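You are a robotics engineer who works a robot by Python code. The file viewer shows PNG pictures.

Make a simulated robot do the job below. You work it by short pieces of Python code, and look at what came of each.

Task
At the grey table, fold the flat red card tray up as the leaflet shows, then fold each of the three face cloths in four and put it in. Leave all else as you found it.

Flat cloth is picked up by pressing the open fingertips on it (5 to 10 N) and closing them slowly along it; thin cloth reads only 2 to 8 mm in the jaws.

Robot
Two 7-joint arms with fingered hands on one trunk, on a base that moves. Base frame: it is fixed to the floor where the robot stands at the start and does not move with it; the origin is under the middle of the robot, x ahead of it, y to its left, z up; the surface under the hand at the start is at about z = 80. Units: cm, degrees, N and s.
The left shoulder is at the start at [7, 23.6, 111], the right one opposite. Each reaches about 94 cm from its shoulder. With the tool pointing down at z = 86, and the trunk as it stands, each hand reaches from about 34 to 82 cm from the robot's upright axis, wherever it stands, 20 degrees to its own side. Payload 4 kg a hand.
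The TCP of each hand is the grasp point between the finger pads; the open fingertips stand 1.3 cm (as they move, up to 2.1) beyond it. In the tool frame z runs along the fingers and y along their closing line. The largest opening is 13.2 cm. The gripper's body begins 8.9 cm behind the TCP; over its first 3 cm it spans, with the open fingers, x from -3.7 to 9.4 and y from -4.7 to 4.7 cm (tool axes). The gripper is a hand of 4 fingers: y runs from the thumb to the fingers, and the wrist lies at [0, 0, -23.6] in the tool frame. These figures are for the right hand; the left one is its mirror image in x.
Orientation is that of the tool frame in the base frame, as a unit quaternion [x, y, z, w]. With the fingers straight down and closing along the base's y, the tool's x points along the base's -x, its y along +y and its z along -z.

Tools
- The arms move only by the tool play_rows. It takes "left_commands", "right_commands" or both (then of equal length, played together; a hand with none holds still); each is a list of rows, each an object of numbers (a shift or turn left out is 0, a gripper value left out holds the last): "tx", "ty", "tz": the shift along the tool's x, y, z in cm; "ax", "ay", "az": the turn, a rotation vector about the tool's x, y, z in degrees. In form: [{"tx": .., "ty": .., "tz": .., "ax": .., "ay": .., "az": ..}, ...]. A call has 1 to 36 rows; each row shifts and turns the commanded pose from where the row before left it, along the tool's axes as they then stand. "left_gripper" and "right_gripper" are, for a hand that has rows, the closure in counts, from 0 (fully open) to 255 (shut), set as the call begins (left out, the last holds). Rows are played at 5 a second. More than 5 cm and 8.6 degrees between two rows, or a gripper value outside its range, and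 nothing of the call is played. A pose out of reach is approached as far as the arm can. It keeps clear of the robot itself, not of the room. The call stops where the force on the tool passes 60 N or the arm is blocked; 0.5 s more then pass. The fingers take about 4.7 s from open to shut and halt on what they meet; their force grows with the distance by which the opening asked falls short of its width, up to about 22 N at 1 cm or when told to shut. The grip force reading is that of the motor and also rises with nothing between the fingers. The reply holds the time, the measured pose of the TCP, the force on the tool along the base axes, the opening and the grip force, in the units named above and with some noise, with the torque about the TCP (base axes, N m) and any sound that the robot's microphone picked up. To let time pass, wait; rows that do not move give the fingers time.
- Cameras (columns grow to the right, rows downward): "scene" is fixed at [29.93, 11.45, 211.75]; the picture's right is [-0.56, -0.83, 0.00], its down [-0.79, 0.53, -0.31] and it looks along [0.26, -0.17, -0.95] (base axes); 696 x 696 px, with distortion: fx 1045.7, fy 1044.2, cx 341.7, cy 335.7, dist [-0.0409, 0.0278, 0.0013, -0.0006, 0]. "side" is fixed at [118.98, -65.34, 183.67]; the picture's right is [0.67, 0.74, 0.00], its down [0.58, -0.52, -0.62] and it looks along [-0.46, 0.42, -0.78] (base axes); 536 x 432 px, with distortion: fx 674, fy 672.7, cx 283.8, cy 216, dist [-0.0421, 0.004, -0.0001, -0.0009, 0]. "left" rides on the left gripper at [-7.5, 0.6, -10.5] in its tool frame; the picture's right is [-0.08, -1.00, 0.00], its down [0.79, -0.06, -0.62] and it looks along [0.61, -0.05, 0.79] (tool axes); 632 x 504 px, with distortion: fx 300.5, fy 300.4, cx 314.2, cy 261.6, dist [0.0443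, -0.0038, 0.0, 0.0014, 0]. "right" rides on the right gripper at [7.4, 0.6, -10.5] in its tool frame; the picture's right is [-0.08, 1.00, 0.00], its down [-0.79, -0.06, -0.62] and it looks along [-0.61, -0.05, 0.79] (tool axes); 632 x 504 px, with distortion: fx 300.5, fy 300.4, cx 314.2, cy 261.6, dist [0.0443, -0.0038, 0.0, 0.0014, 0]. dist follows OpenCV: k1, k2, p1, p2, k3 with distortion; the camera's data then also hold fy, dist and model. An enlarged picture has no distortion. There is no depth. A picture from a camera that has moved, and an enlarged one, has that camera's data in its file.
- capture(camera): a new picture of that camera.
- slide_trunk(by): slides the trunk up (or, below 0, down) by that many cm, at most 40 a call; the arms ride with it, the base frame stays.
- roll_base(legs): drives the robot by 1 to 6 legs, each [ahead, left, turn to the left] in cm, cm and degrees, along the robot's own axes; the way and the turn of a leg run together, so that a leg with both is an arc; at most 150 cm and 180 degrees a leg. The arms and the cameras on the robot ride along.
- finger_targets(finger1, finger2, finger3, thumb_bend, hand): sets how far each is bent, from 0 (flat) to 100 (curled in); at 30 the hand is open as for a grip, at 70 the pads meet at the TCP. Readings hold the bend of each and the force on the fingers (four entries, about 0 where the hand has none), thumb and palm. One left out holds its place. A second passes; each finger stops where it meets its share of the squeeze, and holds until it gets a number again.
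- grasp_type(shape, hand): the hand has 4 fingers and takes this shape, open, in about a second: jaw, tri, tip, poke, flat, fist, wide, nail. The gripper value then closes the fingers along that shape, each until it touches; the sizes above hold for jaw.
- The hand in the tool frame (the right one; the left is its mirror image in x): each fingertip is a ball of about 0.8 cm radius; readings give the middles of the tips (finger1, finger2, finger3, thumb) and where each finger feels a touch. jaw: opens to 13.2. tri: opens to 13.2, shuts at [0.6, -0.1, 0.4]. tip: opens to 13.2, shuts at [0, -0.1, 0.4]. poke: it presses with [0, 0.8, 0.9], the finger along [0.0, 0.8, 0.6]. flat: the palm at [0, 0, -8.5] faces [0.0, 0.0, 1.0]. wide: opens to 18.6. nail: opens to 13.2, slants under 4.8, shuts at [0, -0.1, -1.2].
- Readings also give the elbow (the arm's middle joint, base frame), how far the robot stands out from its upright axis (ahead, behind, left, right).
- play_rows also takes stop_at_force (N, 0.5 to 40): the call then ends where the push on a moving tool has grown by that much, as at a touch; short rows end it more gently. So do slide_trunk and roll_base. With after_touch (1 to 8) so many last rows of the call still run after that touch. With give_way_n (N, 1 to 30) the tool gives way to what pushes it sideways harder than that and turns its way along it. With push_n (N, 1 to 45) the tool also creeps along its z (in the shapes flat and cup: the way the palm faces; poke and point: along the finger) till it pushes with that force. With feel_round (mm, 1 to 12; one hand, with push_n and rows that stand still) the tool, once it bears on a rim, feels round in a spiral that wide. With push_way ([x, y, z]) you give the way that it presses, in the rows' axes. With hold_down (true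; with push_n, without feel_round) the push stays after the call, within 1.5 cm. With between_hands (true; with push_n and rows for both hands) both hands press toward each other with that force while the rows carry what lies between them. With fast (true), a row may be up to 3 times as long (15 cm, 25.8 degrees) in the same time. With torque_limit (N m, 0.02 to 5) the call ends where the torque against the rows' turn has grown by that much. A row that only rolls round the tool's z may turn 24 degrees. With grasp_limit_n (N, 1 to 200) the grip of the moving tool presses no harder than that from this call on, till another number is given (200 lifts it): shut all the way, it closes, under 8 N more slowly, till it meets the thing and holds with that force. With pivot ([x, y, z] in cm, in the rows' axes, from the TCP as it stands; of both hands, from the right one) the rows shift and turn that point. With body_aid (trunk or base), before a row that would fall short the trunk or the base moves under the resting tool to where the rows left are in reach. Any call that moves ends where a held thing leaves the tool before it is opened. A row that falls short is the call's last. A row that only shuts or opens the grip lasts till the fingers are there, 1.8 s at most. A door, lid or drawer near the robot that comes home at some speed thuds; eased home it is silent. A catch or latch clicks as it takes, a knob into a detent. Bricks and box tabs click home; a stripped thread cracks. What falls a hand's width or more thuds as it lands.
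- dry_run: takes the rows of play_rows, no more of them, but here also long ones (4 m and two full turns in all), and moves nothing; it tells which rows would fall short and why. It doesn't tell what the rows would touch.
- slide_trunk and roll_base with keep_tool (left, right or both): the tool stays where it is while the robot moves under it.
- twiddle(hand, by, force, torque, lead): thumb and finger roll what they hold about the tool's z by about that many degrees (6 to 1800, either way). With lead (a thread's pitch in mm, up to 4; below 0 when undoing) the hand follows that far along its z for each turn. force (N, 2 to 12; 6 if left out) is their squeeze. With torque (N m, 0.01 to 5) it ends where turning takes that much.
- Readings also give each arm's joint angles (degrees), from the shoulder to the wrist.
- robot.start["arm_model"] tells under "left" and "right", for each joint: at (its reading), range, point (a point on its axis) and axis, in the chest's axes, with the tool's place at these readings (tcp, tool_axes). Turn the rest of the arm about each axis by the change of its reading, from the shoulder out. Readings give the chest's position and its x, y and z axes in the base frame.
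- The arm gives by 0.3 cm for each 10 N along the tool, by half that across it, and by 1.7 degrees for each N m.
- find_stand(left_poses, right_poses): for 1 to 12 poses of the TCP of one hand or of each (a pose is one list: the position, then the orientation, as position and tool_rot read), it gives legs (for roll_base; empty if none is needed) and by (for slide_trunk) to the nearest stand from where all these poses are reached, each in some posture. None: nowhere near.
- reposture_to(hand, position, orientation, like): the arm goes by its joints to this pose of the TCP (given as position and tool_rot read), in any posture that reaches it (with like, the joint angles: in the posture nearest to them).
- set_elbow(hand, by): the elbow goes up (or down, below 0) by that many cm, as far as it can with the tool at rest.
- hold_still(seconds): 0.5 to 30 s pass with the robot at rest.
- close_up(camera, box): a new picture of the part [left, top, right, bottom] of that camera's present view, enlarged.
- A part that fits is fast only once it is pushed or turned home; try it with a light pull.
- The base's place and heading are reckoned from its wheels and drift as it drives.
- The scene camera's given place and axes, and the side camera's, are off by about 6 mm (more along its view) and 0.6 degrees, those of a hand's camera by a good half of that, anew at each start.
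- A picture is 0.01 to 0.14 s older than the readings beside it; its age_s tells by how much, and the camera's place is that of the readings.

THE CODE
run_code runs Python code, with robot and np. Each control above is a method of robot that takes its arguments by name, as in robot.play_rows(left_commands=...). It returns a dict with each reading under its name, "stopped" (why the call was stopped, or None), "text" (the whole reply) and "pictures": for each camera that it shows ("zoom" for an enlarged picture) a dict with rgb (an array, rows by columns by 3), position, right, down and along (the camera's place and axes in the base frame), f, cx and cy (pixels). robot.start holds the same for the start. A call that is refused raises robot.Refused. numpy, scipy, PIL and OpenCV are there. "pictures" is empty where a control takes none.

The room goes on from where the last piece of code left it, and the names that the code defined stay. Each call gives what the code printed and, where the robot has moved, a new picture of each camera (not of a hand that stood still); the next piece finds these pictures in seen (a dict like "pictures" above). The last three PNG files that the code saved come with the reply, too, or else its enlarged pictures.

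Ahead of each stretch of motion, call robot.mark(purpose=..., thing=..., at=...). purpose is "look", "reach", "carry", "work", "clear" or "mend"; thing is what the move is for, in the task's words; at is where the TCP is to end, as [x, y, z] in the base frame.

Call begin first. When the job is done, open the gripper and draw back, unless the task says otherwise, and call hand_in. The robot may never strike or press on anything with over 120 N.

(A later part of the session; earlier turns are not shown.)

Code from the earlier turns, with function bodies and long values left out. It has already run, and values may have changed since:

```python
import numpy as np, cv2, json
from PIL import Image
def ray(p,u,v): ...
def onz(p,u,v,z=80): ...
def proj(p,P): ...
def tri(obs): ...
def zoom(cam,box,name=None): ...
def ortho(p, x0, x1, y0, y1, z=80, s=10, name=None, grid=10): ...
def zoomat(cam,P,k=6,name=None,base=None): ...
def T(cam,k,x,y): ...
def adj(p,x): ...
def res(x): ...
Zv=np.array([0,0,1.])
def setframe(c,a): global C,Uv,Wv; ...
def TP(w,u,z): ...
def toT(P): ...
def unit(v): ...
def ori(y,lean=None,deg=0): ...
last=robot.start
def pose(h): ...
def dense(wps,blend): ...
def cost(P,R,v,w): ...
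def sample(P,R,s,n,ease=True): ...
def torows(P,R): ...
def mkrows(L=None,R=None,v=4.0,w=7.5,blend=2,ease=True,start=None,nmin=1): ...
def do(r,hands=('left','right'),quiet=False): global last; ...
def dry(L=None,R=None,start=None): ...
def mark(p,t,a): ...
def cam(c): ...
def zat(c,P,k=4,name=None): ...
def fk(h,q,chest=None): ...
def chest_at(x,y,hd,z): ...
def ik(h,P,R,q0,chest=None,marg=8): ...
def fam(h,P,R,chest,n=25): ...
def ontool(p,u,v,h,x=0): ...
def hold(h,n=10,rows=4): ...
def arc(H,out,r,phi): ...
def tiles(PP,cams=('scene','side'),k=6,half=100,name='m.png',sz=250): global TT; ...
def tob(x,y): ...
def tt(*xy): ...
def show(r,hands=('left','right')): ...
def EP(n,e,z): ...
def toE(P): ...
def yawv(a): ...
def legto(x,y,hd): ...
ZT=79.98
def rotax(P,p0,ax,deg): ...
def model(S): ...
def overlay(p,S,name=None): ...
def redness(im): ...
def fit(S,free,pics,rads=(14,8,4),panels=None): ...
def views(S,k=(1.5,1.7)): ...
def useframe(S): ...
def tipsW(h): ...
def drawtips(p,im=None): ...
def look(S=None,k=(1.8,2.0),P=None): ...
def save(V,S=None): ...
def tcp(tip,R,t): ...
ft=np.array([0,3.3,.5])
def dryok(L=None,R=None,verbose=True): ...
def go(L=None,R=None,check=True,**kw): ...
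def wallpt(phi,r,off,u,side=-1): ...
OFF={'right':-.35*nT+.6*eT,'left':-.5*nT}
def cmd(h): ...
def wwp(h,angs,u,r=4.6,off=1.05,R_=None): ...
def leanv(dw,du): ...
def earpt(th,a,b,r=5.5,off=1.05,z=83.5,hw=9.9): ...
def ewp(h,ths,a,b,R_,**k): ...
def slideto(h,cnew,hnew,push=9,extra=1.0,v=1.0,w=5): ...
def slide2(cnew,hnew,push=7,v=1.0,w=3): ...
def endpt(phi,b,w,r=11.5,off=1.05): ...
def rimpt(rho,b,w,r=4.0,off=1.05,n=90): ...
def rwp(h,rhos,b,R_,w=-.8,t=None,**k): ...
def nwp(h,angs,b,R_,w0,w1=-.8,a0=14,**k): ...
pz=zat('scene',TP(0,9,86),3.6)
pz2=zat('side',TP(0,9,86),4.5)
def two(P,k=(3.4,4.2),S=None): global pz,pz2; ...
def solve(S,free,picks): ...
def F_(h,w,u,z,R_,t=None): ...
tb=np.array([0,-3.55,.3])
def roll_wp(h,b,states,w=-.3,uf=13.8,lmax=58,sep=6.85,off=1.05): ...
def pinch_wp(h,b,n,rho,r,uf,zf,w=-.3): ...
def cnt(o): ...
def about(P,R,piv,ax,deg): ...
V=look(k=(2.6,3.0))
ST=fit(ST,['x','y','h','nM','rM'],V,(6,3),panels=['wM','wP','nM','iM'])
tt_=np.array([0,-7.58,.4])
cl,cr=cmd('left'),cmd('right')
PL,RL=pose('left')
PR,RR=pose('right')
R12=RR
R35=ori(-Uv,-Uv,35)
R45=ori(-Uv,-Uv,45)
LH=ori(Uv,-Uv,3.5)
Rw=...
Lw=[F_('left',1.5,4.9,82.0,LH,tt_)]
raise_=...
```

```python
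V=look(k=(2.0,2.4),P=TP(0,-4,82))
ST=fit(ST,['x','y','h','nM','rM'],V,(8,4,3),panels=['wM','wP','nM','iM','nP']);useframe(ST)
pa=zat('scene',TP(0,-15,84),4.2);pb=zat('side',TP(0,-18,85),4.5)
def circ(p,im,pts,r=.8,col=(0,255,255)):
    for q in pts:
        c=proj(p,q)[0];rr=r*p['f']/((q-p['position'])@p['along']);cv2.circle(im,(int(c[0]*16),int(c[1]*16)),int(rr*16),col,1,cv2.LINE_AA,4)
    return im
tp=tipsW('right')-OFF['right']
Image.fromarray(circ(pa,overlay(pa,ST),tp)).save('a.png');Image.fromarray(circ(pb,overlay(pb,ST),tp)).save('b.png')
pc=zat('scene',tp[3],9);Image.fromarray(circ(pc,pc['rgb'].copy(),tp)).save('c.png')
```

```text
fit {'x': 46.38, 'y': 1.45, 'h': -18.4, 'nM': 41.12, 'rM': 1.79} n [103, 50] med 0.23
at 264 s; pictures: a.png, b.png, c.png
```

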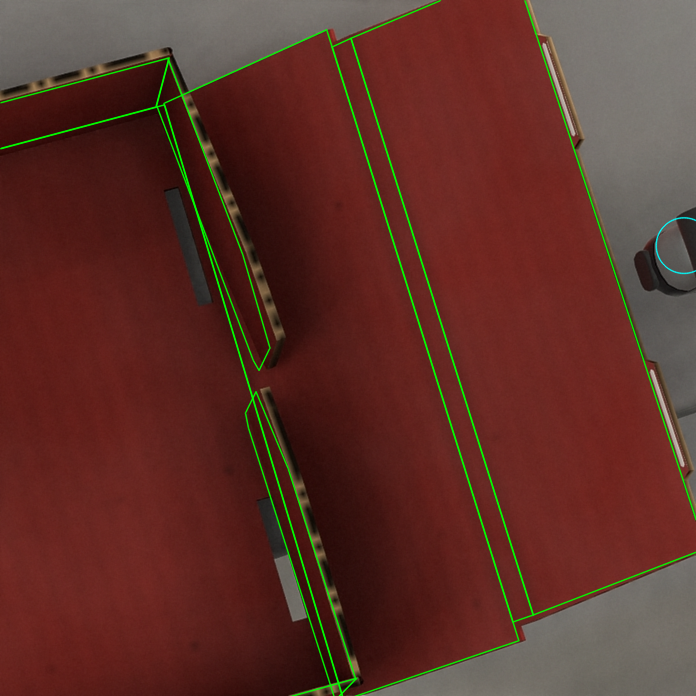

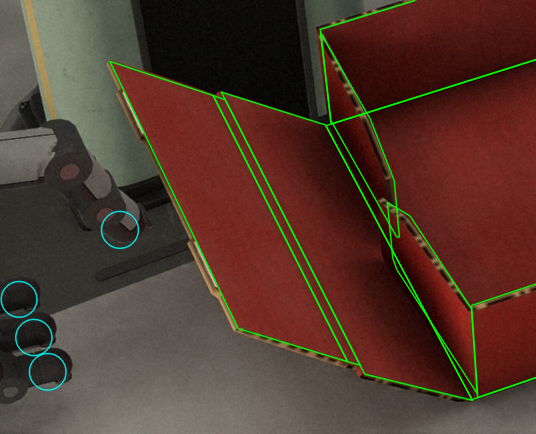

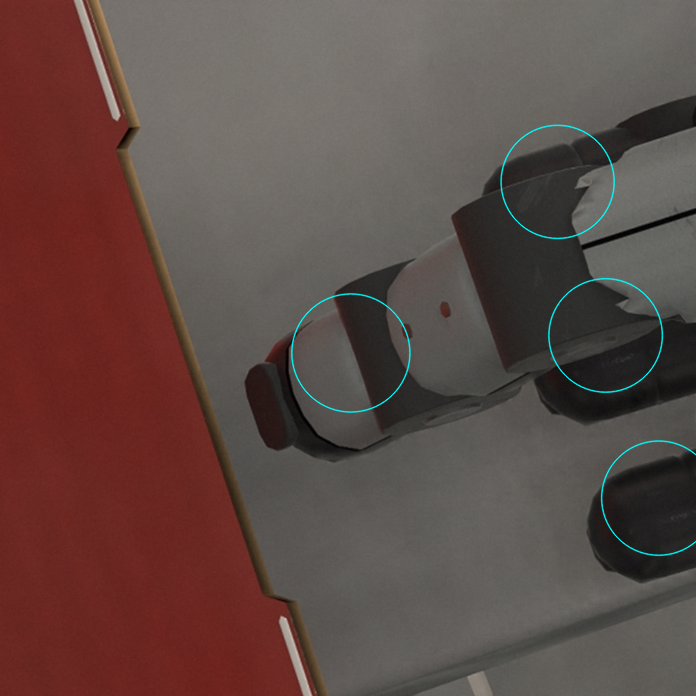

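```python
OFF['right']=.37*Uv
PL,RL=pose('left')
mark('reach','floor of the red card tray, to hold it',PL-1.1*Zv)
go(L=[(PL-1.0*Zv,RL)],v=.5,ease=False,quiet=True)
hold('left',16,4)
wp=roll_wp('right',-1,[(50,8,5.3),(63,13,5.4),(74,20,5.4),(81,31,5.4),(83,45,5.2),(83,60,4.8)],uf=14.6,off=1.25)
mark('work','right end wall of the red card tray',wp[-1][0])
go(R=wp,v=1.1,w=4,blend=.5,tail=1)
print([toT(t-OFF['right']) for t in tipsW('right')])
two(TP(0,-11,86))
```

```text
t 265.5 stopped None
left T [ 0.81 11.89 81.35] F(wuz) [-0.47  4.27 14.3 ] open 13.2 ff [0.0, 0.0, 0.0, 0.1, 14.3, 0.0] touch [None, None, None, [0.1, -7.9, 1.07]] q [ 103   21 -119   90  -67   11 -115]
t 270.0 stopped None
right T [ -0.23 -12.19  88.84] F(wuz) [ 1.58 -0.63  2.3 ] open 5.09 ff [0.0, 0.0, 0.0, 0.0, 2.5, 0.0] touch [None, None, None, [-0.14, -3.9, 1.43]] q [  97   54 -111  105  -36   24 -117]
[array([  2.04, -14.62,  86.19]), array([ -0.21, -14.55,  86.09]), array([ -2.6 , -14.47,  86.14]), array([-0.21, -9.7 , 91.07])]
at 270 s; pictures: scene, right, left, side, a.png, b.png
```

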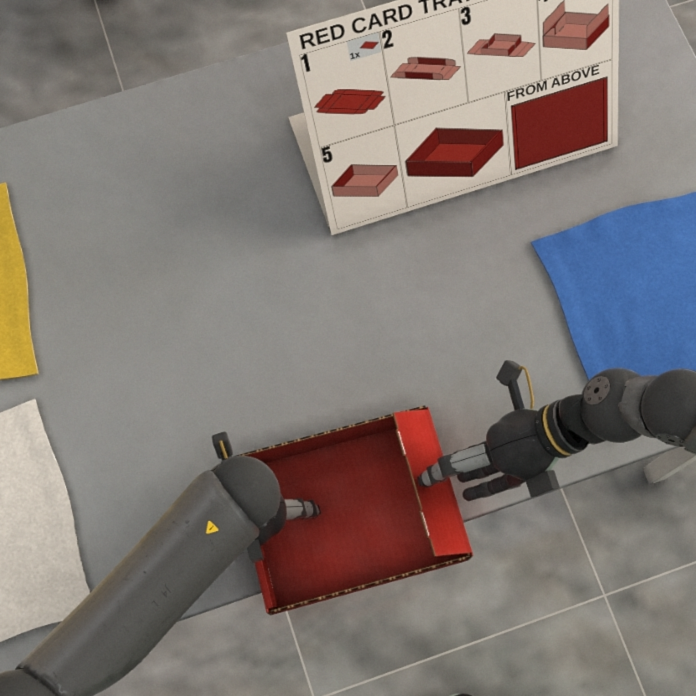

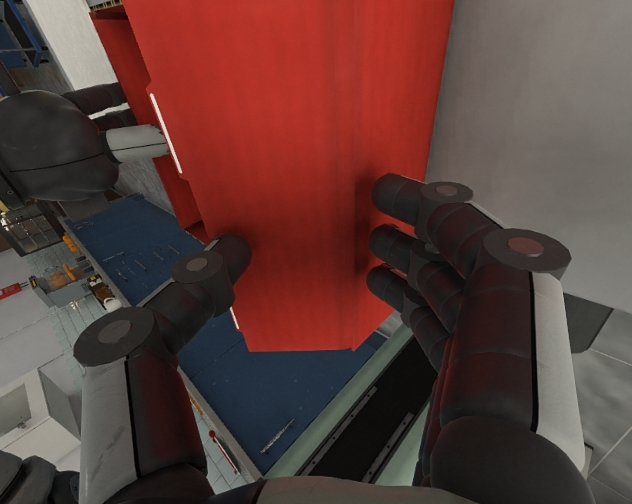

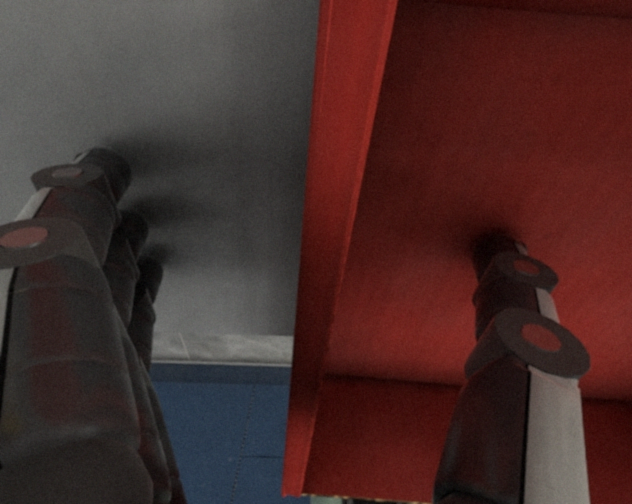

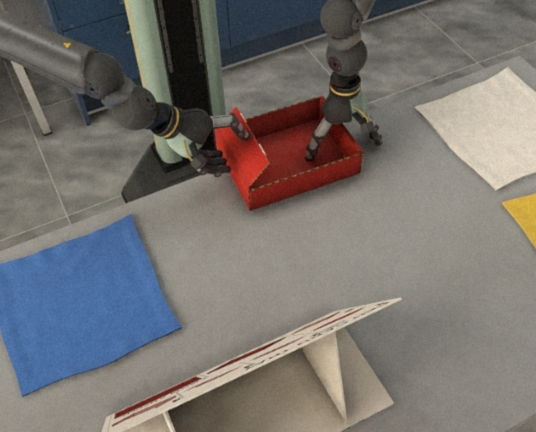

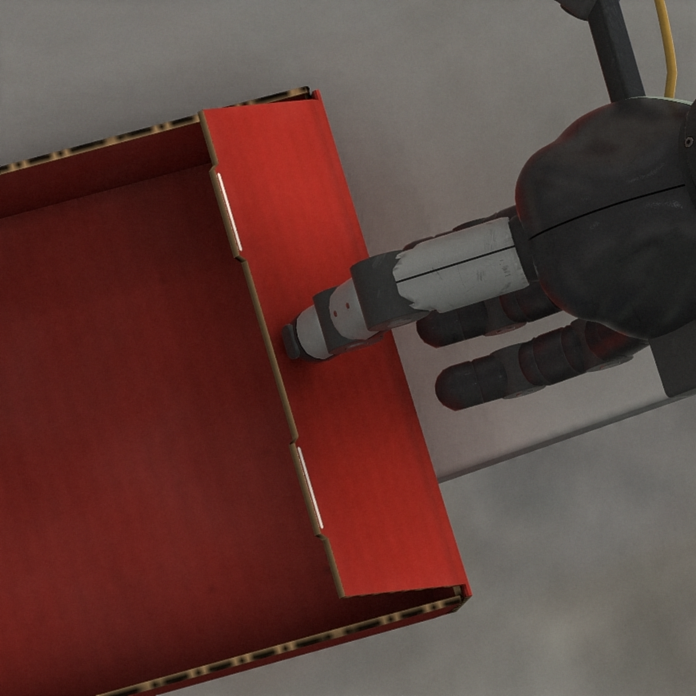

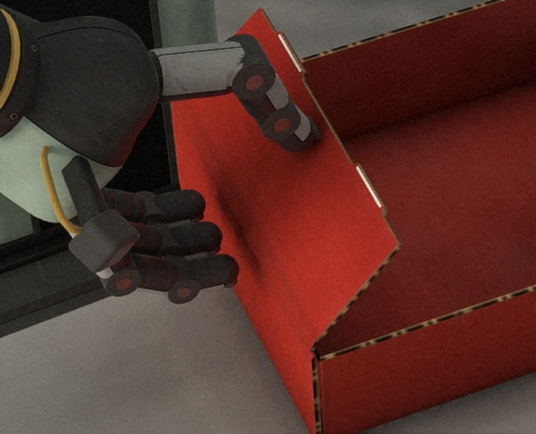

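```python
S2=solve({**ST,'nM':90,'rM':23,'iM':23},['nM','rM'],[(pz,'iM',1,(203,110)),(pz,'iM',2,(341,597)),(pz,'nM',2,(468,598)),(pz,'nM',1,(318,92)),(pz2,'iM',1,(400,246)),(pz2,'iM',2,(263,9))])
print(S2)
Image.fromarray(overlay(pz,S2)).save('a.png');Image.fromarray(overlay(pz2,S2)).save('b.png')
p3=zat('side',TP(8,-11,86),12,'c.png')
```

```text
{'nM': 88.9, 'rM': 24.4} [-3.  0.  1. -1.  2. -4. -2. -3.  0. -2. -2. -1.]
{'x': np.float64(46.376459493402216), 'y': np.float64(1.449425240425654), 'h': np.float64(-18.402963223628117), 'wP': 90, 'wM': 90, 'ePP': 90, 'ePM': 86, 'eMP': 90, 'eMM': 91, 'nP': 90, 'nM': np.float64(88.87877542875658), 'rP': 90, 'rM': np.float64(24.374895193506266), 'iP': 90, 'iM': np.float64(24.374895193506266)}
at 270 s; pictures: a.png, b.png, c.png
```

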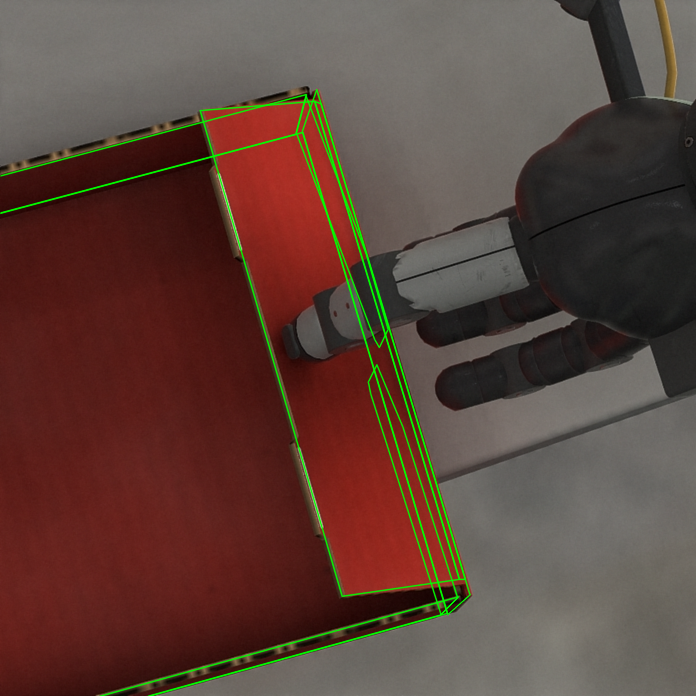

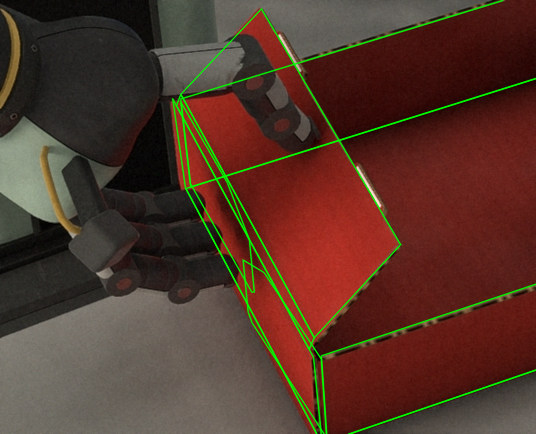

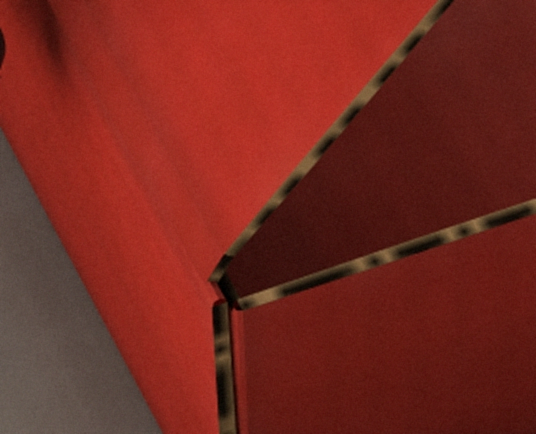

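```python
wp=roll_wp('right',-1,[(82,74,4.2)],uf=14.5,off=1.15)+roll_wp('right',-1,[(82,88,3.8),(83,101,3.7),(84,114,3.7),(85,124,3.7)],uf=14.2,off=1.05)
mark('work','right inner wall of the red card tray',wp[-1][0])
go(R=wp,v=.5,w=3,blend=.4,ease=False,stop_at_force=7)
print([toT(t-OFF['right']) for t in tipsW('right')])
two(TP(0,-11,85))
S2=None
```

```text
t 272.5 stopped None
right T [ -0.27 -11.38  84.26] F(wuz) [0.47 0.16 4.4 ] open 4.93 ff [0.0, 0.0, 0.1, 0.0, 4.2, 0.0] touch [None, None, None, [0.0, -2.76, 0.8]] q [  97   46 -113  104  -42   17 -116]
[array([  2.02, -14.27,  82.07]), array([ -0.23, -14.23,  81.95]), array([ -2.62, -14.15,  81.97]), array([-0.29, -8.87, 85.86])]
at 272 s; pictures: scene, right, side, a.png, b.png
```

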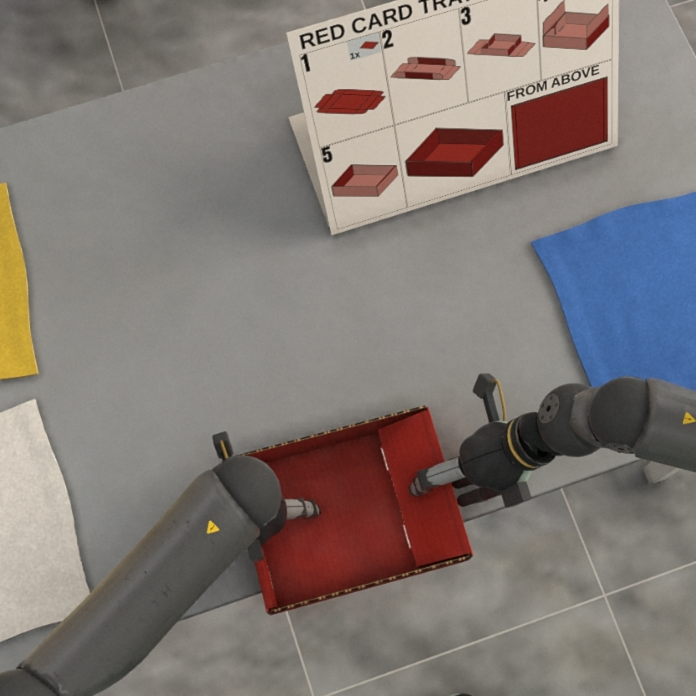

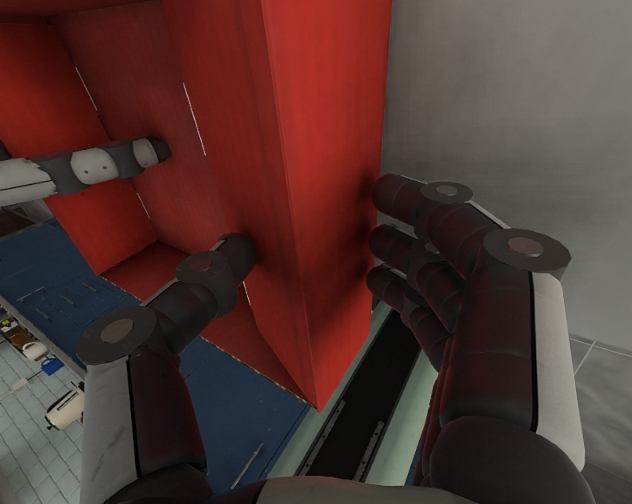

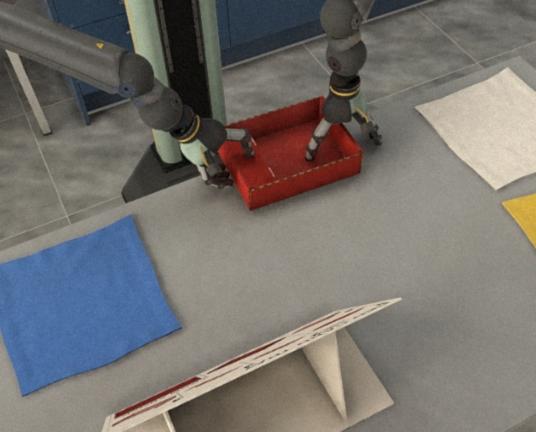

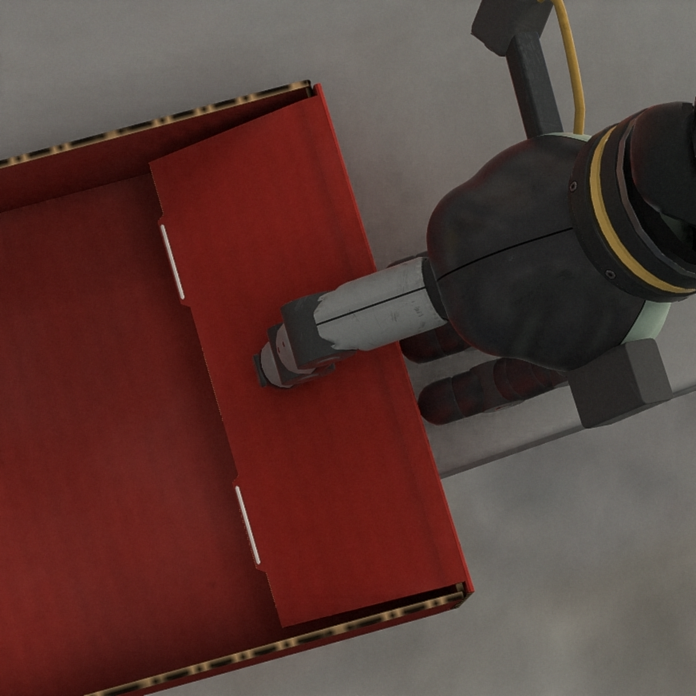

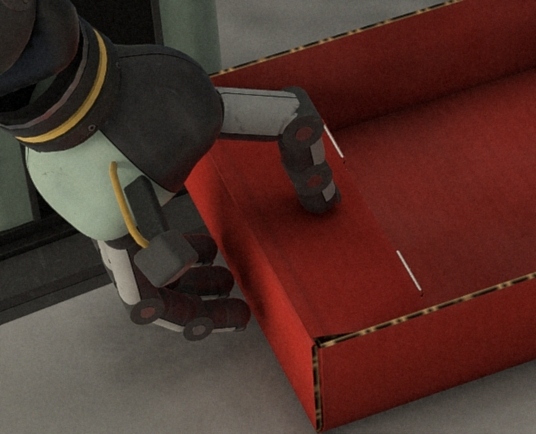

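```python
S2=solve({**ST,'nM':88,'rM':60,'iM':60},['nM','rM','iM'],[(pz,'iM',1,(149,163)),(pz,'iM',2,(281,627)),(pz,'nM',2,(470,592)),(pz,'nM',1,(319,85)),(pz2,'nM',1,(316,346))])
Image.fromarray(overlay(pz,S2)).save('a.png');Image.fromarray(overlay(pz2,S2)).save('b.png')
print(last['right_fingertips'],last['right_bend'])
p3=zat('side',TP(8,-11,86),12,'c.png')
```

```text
{'nM': 89.4, 'rM': 110.1, 'iM': -0.0} [-0. -2.  1. -1. -0. -1. -3. -2. -2. -2.]
[[2.28, 3.32, 0.44], [0.03, 3.35, 0.56], [-2.36, 3.26, 0.58], [-0.01, -3.28, 0.25]] [55.0, 55.0, 55.0, 55.0]
at 272 s; pictures: a.png, b.png, c.png
```

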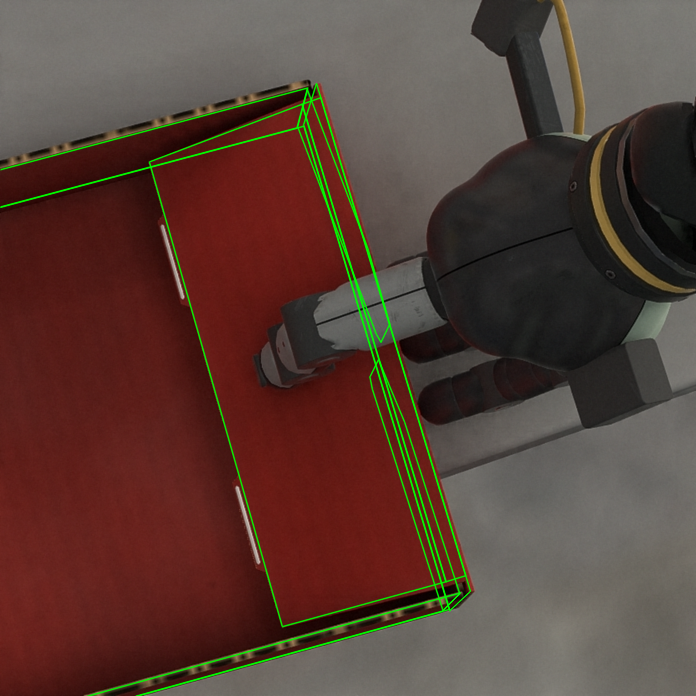

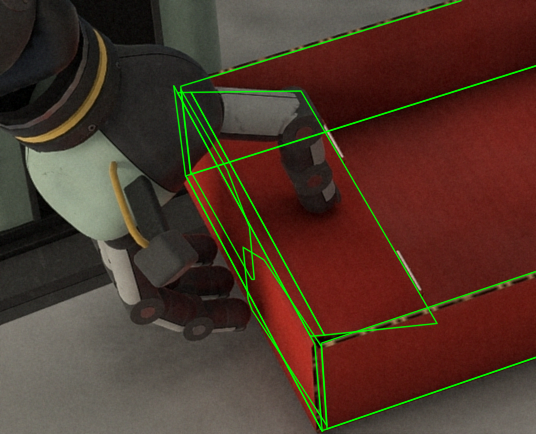

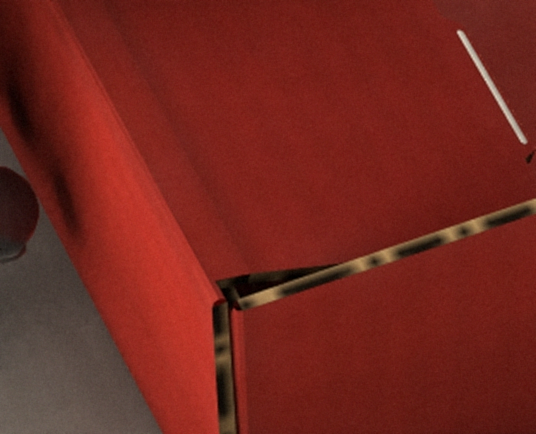

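```python
def thumb_arc(phi,r=2.85,I=(11.9,6.02),dz=0):
    a=np.radians(phi);return np.array(I)+r*np.array([np.cos(a),np.sin(a)])+1.05*np.array([np.sin(a),-np.cos(a)])+[0,dz]
def pw(phi,L,uf,dz=0,h='right',b=-1,w=-.3):
    t=thumb_arc(phi,dz=dz);sep=(uf-t[0])/np.cos(np.radians(L));R_=ori(b*Uv,b*Uv,L)
    return (tcp(TP(w,b*t[0],ZT+t[1])+OFF[h],R_,np.array([0,-sep/2,.25])),R_),sep-1.7
st=[(213,27,14.0),(222,18,13.7),(232,9,13.55)]
mark('work','right inner wall of the red card tray',pw(*st[-1])[0][0])
for s in st:
    wp,o=pw(*s)
    r=go(R=[wp],v=.45,w=3.2,ease=False,right_gripper=cnt(o),stop_at_force=7,start={'right':cmd('right')})
    print(round(o,2),thumb_arc(s[0]).round(2),[toT(t-OFF['right']) for t in tipsW('right')[[1,3]]],r['right_bend'])
    if r['stopped'] or r['right_finger forces'][4]>11: break
two(TP(0,-11,84))
```

```text
t 273.6 stopped None
right T [ -0.3  -11.13  84.37] F(wuz) [0.35 0.54 5.2 ] open 4.48 ff [0.0, 0.0, 0.0, 0.0, 4.8, 0.0] touch [None, None, None, [-0.02, -2.44, 0.67]] q [ 100   42 -113  103  -47   15 -112]
3.98 [8.94 5.35] [array([ -0.31, -13.81,  82.57]), array([-0.26, -8.66, 85.39])] [57.0, 57.0, 57.0, 57.0]
t 274.6 stopped None
right T [ -0.27 -11.14  84.54] F(wuz) [-0.89  0.44  5.4 ] open 4.48 ff [0.2, 0.1, 0.0, 0.0, 5.0, 0.0] touch [None, None, None, [0.0, -2.46, 0.85]] q [ 103   36 -114  102  -54   13 -108]
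3.16 [9.08 4.89] [array([ -0.3 , -14.06,  83.11]), array([-0.23, -8.54, 85.12])] [57.0, 57.0, 57.0, 57.0]
t 275.7 stopped None
right T [ -0.31 -11.09  84.49] F(wuz) [-0.54  0.66  5.4 ] open 4.38 ff [0.0, 0.0, 0.0, 0.0, 4.8, 0.0] touch [None, None, None, [-0.05, -2.32, 0.82]] q [ 105   28 -116  100  -60   12 -105]
2.58 [9.32 4.42] [array([ -0.31, -14.2 ,  83.48]), array([-0.33, -8.64, 84.75])] [57.0, 57.0, 57.0, 57.0]
at 276 s; pictures: scene, right, side, a.png, b.png
```

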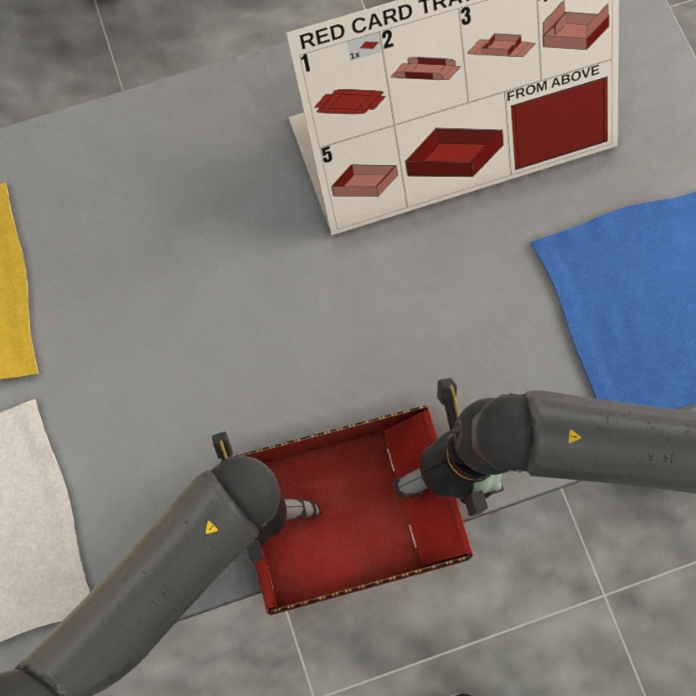

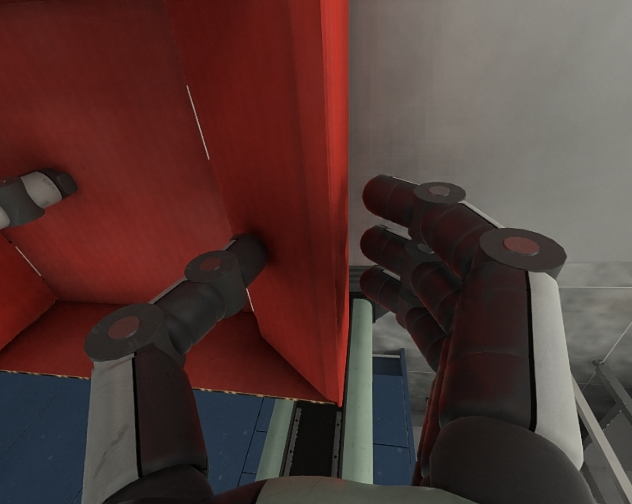

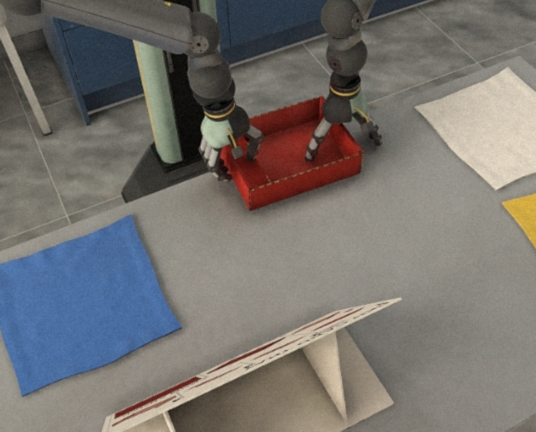

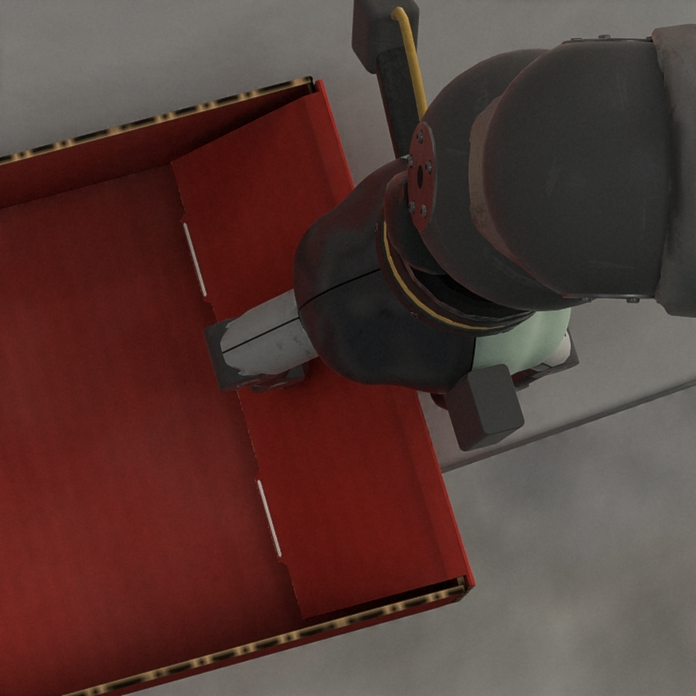

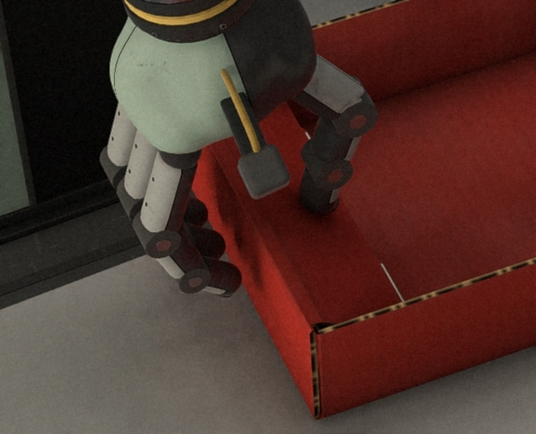

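```python
print('\n'.join(l for l in r['text'].split('\n') if l.startswith('right') or not l.startswith('left')))
S2=solve({**ST,'nM':88,'rM':88,'iM':45},['nM','iM'],[(pz,'iM',1,(172,163)),(pz,'iM',2,(301,619)),(pz,'nM',2,(473,585)),(pz,'nM',1,(322,80)),(pz2,'nM',1,(314,331))])
```

```text
clock: 275.7
right_position: [42.58, -8.97, 84.49]
right_tool_rot: [0.984, -0.158, 0.013, -0.077]
right_force: [-0.3, 0.8, 5.4]
right_wrist_torque: [0.09, 0.0, 0.01]
right_opening: 4.38
right_grip_force: 4.7
right_shape: jaw
right_bend: [57.0, 57.0, 57.0, 57.0]
right_finger forces: [0.0, 0.0, 0.0, 0.0, 4.8, 0.0]
right_fingertips: [[2.29, 2.96, 0.55], [-0.01, 2.87, 0.57], [-2.31, 2.99, 0.5], [-0.01, -2.82, 0.18]]
right_touch: [-, -, -, [-0.05, -2.32, 0.82]]
right_joint angles: [105.3, 28.2, -116.1, 99.9, -60.3, 12.3, -104.6]
right_elbow: [20.49, -31.59, 124.8]
right joints allow a turn about the tool's z of: [280.0, -80.0]
trunk travel left (down, up): [-65.5, 28.5]
robot x, y, heading: [-6.51, 14.28, -14.9]
stands out: [66.0, 29.0, 42.0, 45.0]
chest position: [-6.46, 14.47, 117.7]
chest axes: [[0.9662, -0.2577, -0.002], [0.2577, 0.9662, -0.0002], [0.002, -0.0003, 1.0]]
{'nM': 89.1, 'iM': 38.1} [-1. -4.  1. -2. -1. -1. -3. -1. -2. -1.]
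at 276 s; pictures: none, as the robot has not moved
```

```python
def tw(up,z,L,h='right',b=-1,w=-.3): return (TP(w,b*up,ZT+z)+OFF[h],ori(b*Uv,b*Uv,L))
wp=[tw(10.68,3.9,9),tw(10.86,3.45,4),tw(11.18,3.0,0),tw(11.45,2.75,0)]
mark('work','right inner wall of the red card tray',wp[-1][0])
r=go(R=wp,v=.2,w=1.6,blend=.15,ease=False,right_gripper=255,grasp_limit_n=10,start={'right':cmd('right')},tail=1)
print([toT(t-OFF['right']) for t in tipsW('right')[[1,3]]],r['right_bend'],r['right_grip_force']);show(r,['left'])
two(TP(0,-11,83))
```

```text
t 279.4 stopped stopped in row 11 (right hand): the held thing left the tool; the commanded pose is now the measured one
right T [ -0.33 -10.74  83.12] F(wuz) [0.1  2.25 2.3 ] open 3.54 ff [0.1, 0.1, 0.3, 0.0, 3.5, 0.0] touch [None, None, [-2.32, 1.72, 0.53], [-0.02, -1.85, 0.74]] q [ 105   20 -118   96  -66   12 -102]
[array([ -0.32, -13.44,  82.56]), array([-0.41, -8.75, 83.01])] [60.0, 60.0, 60.0, 60.0] 4.8
t 279.4 stopped stopped in row 11 (right hand): the held thing left the tool; the commanded pose is now the measured one
left T [ 0.84 11.82 81.33] F(wuz) [-0.79  1.42 16.7 ] open 13.2 ff [0.0, 0.1, 0.0, 0.0, 16.6, 0.0] touch [None, None, None, [0.0, -7.6, 1.07]] q [ 102   21 -119   90  -67   11 -115]
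at 279 s; pictures: scene, right, side, a.png, b.png
```

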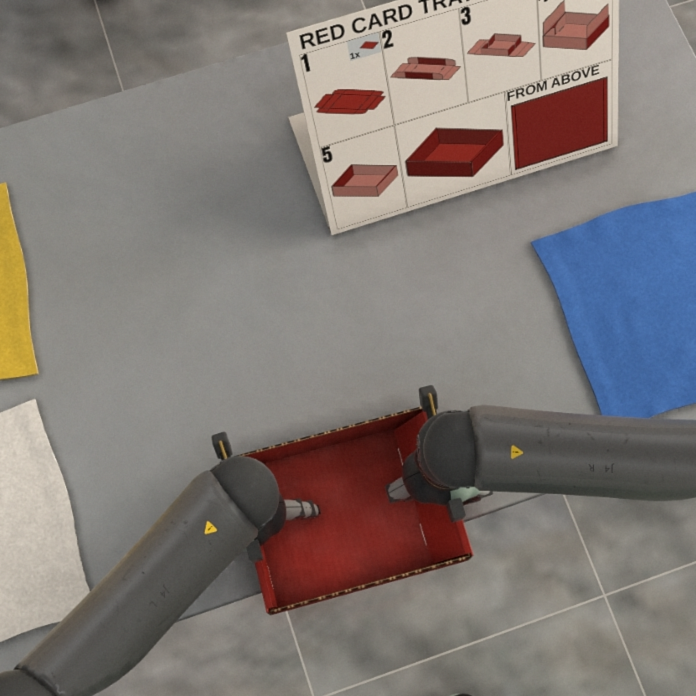

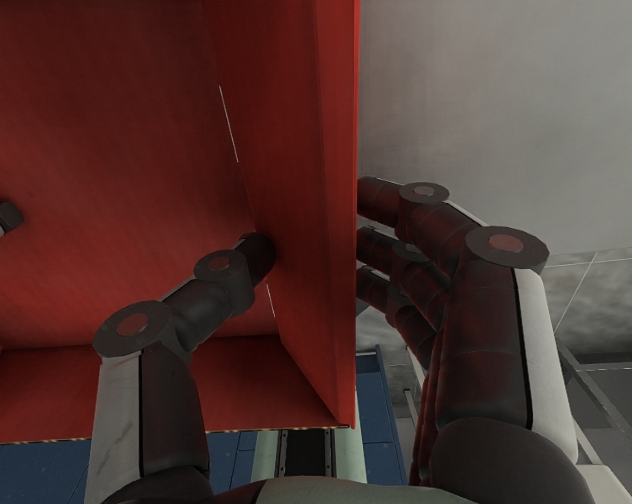

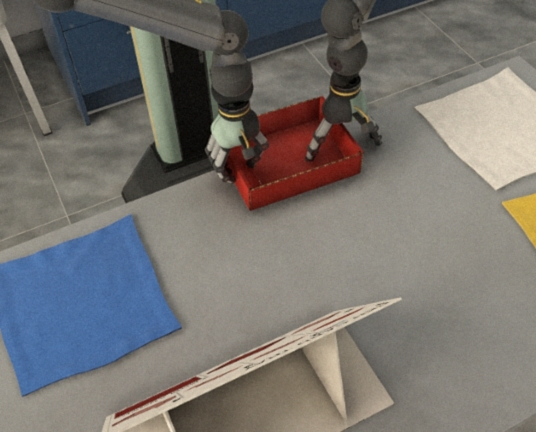

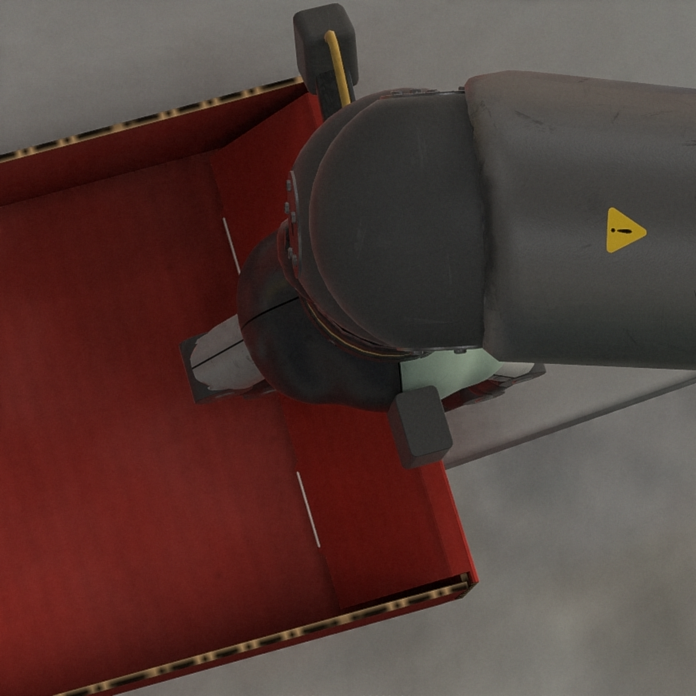

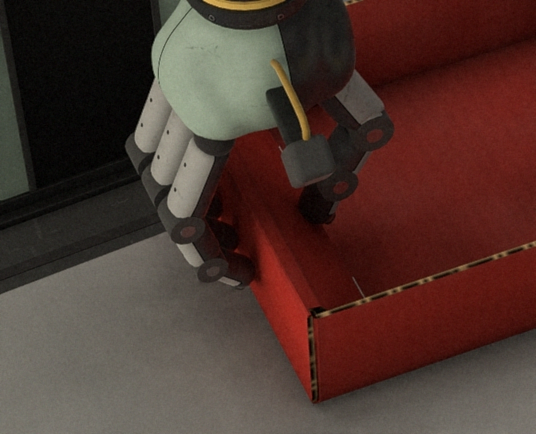

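```python
wp=[tw(10.95,2.95,0),tw(11.15,2.7,0),tw(11.5,2.6,1.5),tw(11.85,2.6,4.5)]
mark('work','right inner wall of the red card tray',wp[-1][0])
r=go(R=wp,v=.1,w=1.0,blend=.1,ease=False,right_gripper=255,grasp_limit_n=15,tail=3)
print([toT(t-OFF['right']) for t in tipsW('right')[[1,3]]],r['right_bend'],r['right_grip_force']);show(r,['left'])
two(TP(0,-11,83))
```

```text
t 283.1 stopped None
right T [ -0.3  -11.46  82.73] F(wuz) [-0.12  2.91  4.8 ] open 2.19 ff [3.1, 3.3, 3.4, 0.0, 11.8, 0.1] touch [[2.34, 1.09, 0.35], [0.02, 1.0, 0.43], [-2.28, 1.12, 0.42], [0.04, -1.24, 0.51]] q [ 104   25 -118   98  -62   11 -104]
[array([ -0.26, -13.55,  82.16]), array([-0.34, -9.88, 82.57])] [65.0, 65.0, 65.0, 64.0] 14.9
t 283.1 stopped None
left T [ 0.84 11.79 81.28] F(wuz) [-0.32  1.27 15.1 ] open 13.09 ff [0.0, 0.0, 0.0, 0.1, 15.0, 0.1] touch [None, None, None, [0.21, -8.08, 1.03]] q [ 102   21 -119   90  -67   11 -115]
at 283 s; pictures: scene, right, side, a.png, b.png
```

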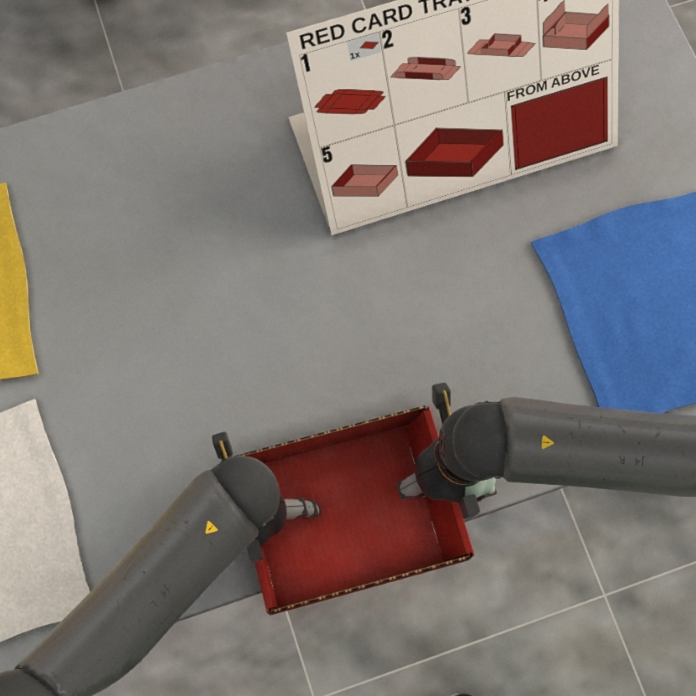

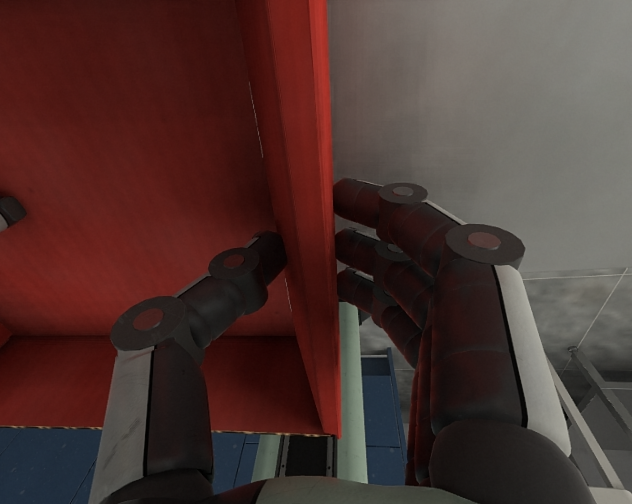

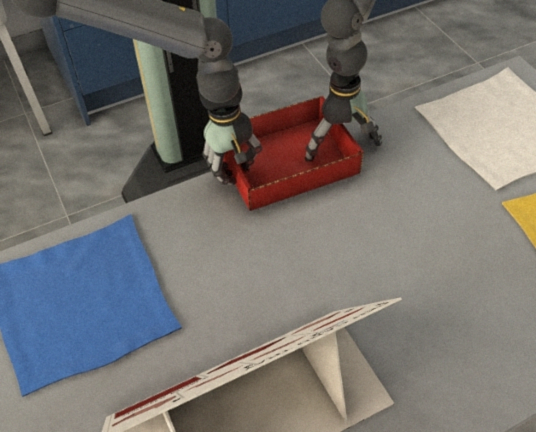

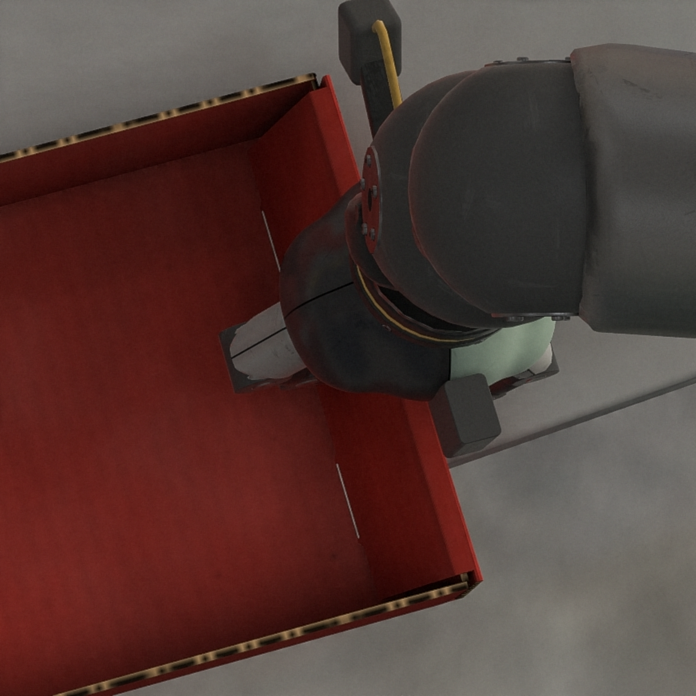

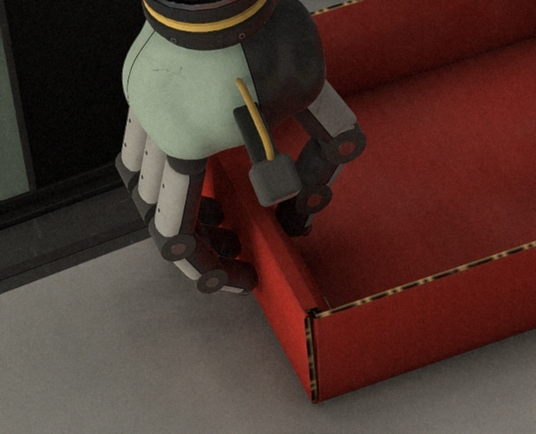

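```python
c0=cmd('right');P,R=c0
piv=tipsW('right')[1]+0.7*Uv
axR=np.cross(Zv,-Uv)
def ab(dz,du,deg):
    p,q=about(P,R,piv,axR,deg);return (p+dz*Zv-du*Uv,q)
wp=[ab(.25,0,2),ab(.33,.12,7),ab(.38,.4,13)]
mark('work','right inner wall of the red card tray',wp[-1][0])
r=go(R=wp,v=.15,w=1.4,blend=0,ease=False,start={'right':c0},right_gripper=255,grasp_limit_n=200,tail=4)
print([toT(t-OFF['right']) for t in tipsW('right')[[1,3]]],r['right_bend'],r['right_grip_force']);show(r,['left'])
two(TP(0,-11,83))
```

```text
t 286.0 stopped None
right T [ -0.37 -12.03  82.9 ] F(wuz) [ 1.77  5.75 -0.1 ] open 2.06 ff [5.1, 5.2, 5.4, 0.0, 17.8, 0.1] touch [[2.32, 1.06, 0.52], [-0.02, 1.05, 0.53], [-2.26, 1.02, 0.71], [0.09, -1.2, 0.26]] q [ 102   36 -116  102  -54   11 -109]
[array([ -0.34, -13.71,  82.09]), array([ -0.39, -10.6 ,  83.12])] [66.0, 66.0, 66.0, 64.0] 22.2
t 286.0 stopped None
left T [ 0.87 11.58 81.24] F(wuz) [-0.98 -2.12 14.6 ] open 13.17 ff [0.0, 0.0, 0.1, 0.0, 14.6, 0.0] touch [None, None, None, [0.01, -7.89, 0.97]] q [ 102   21 -119   90  -67   11 -115]
at 286 s; pictures: scene, right, side, a.png, b.png
```

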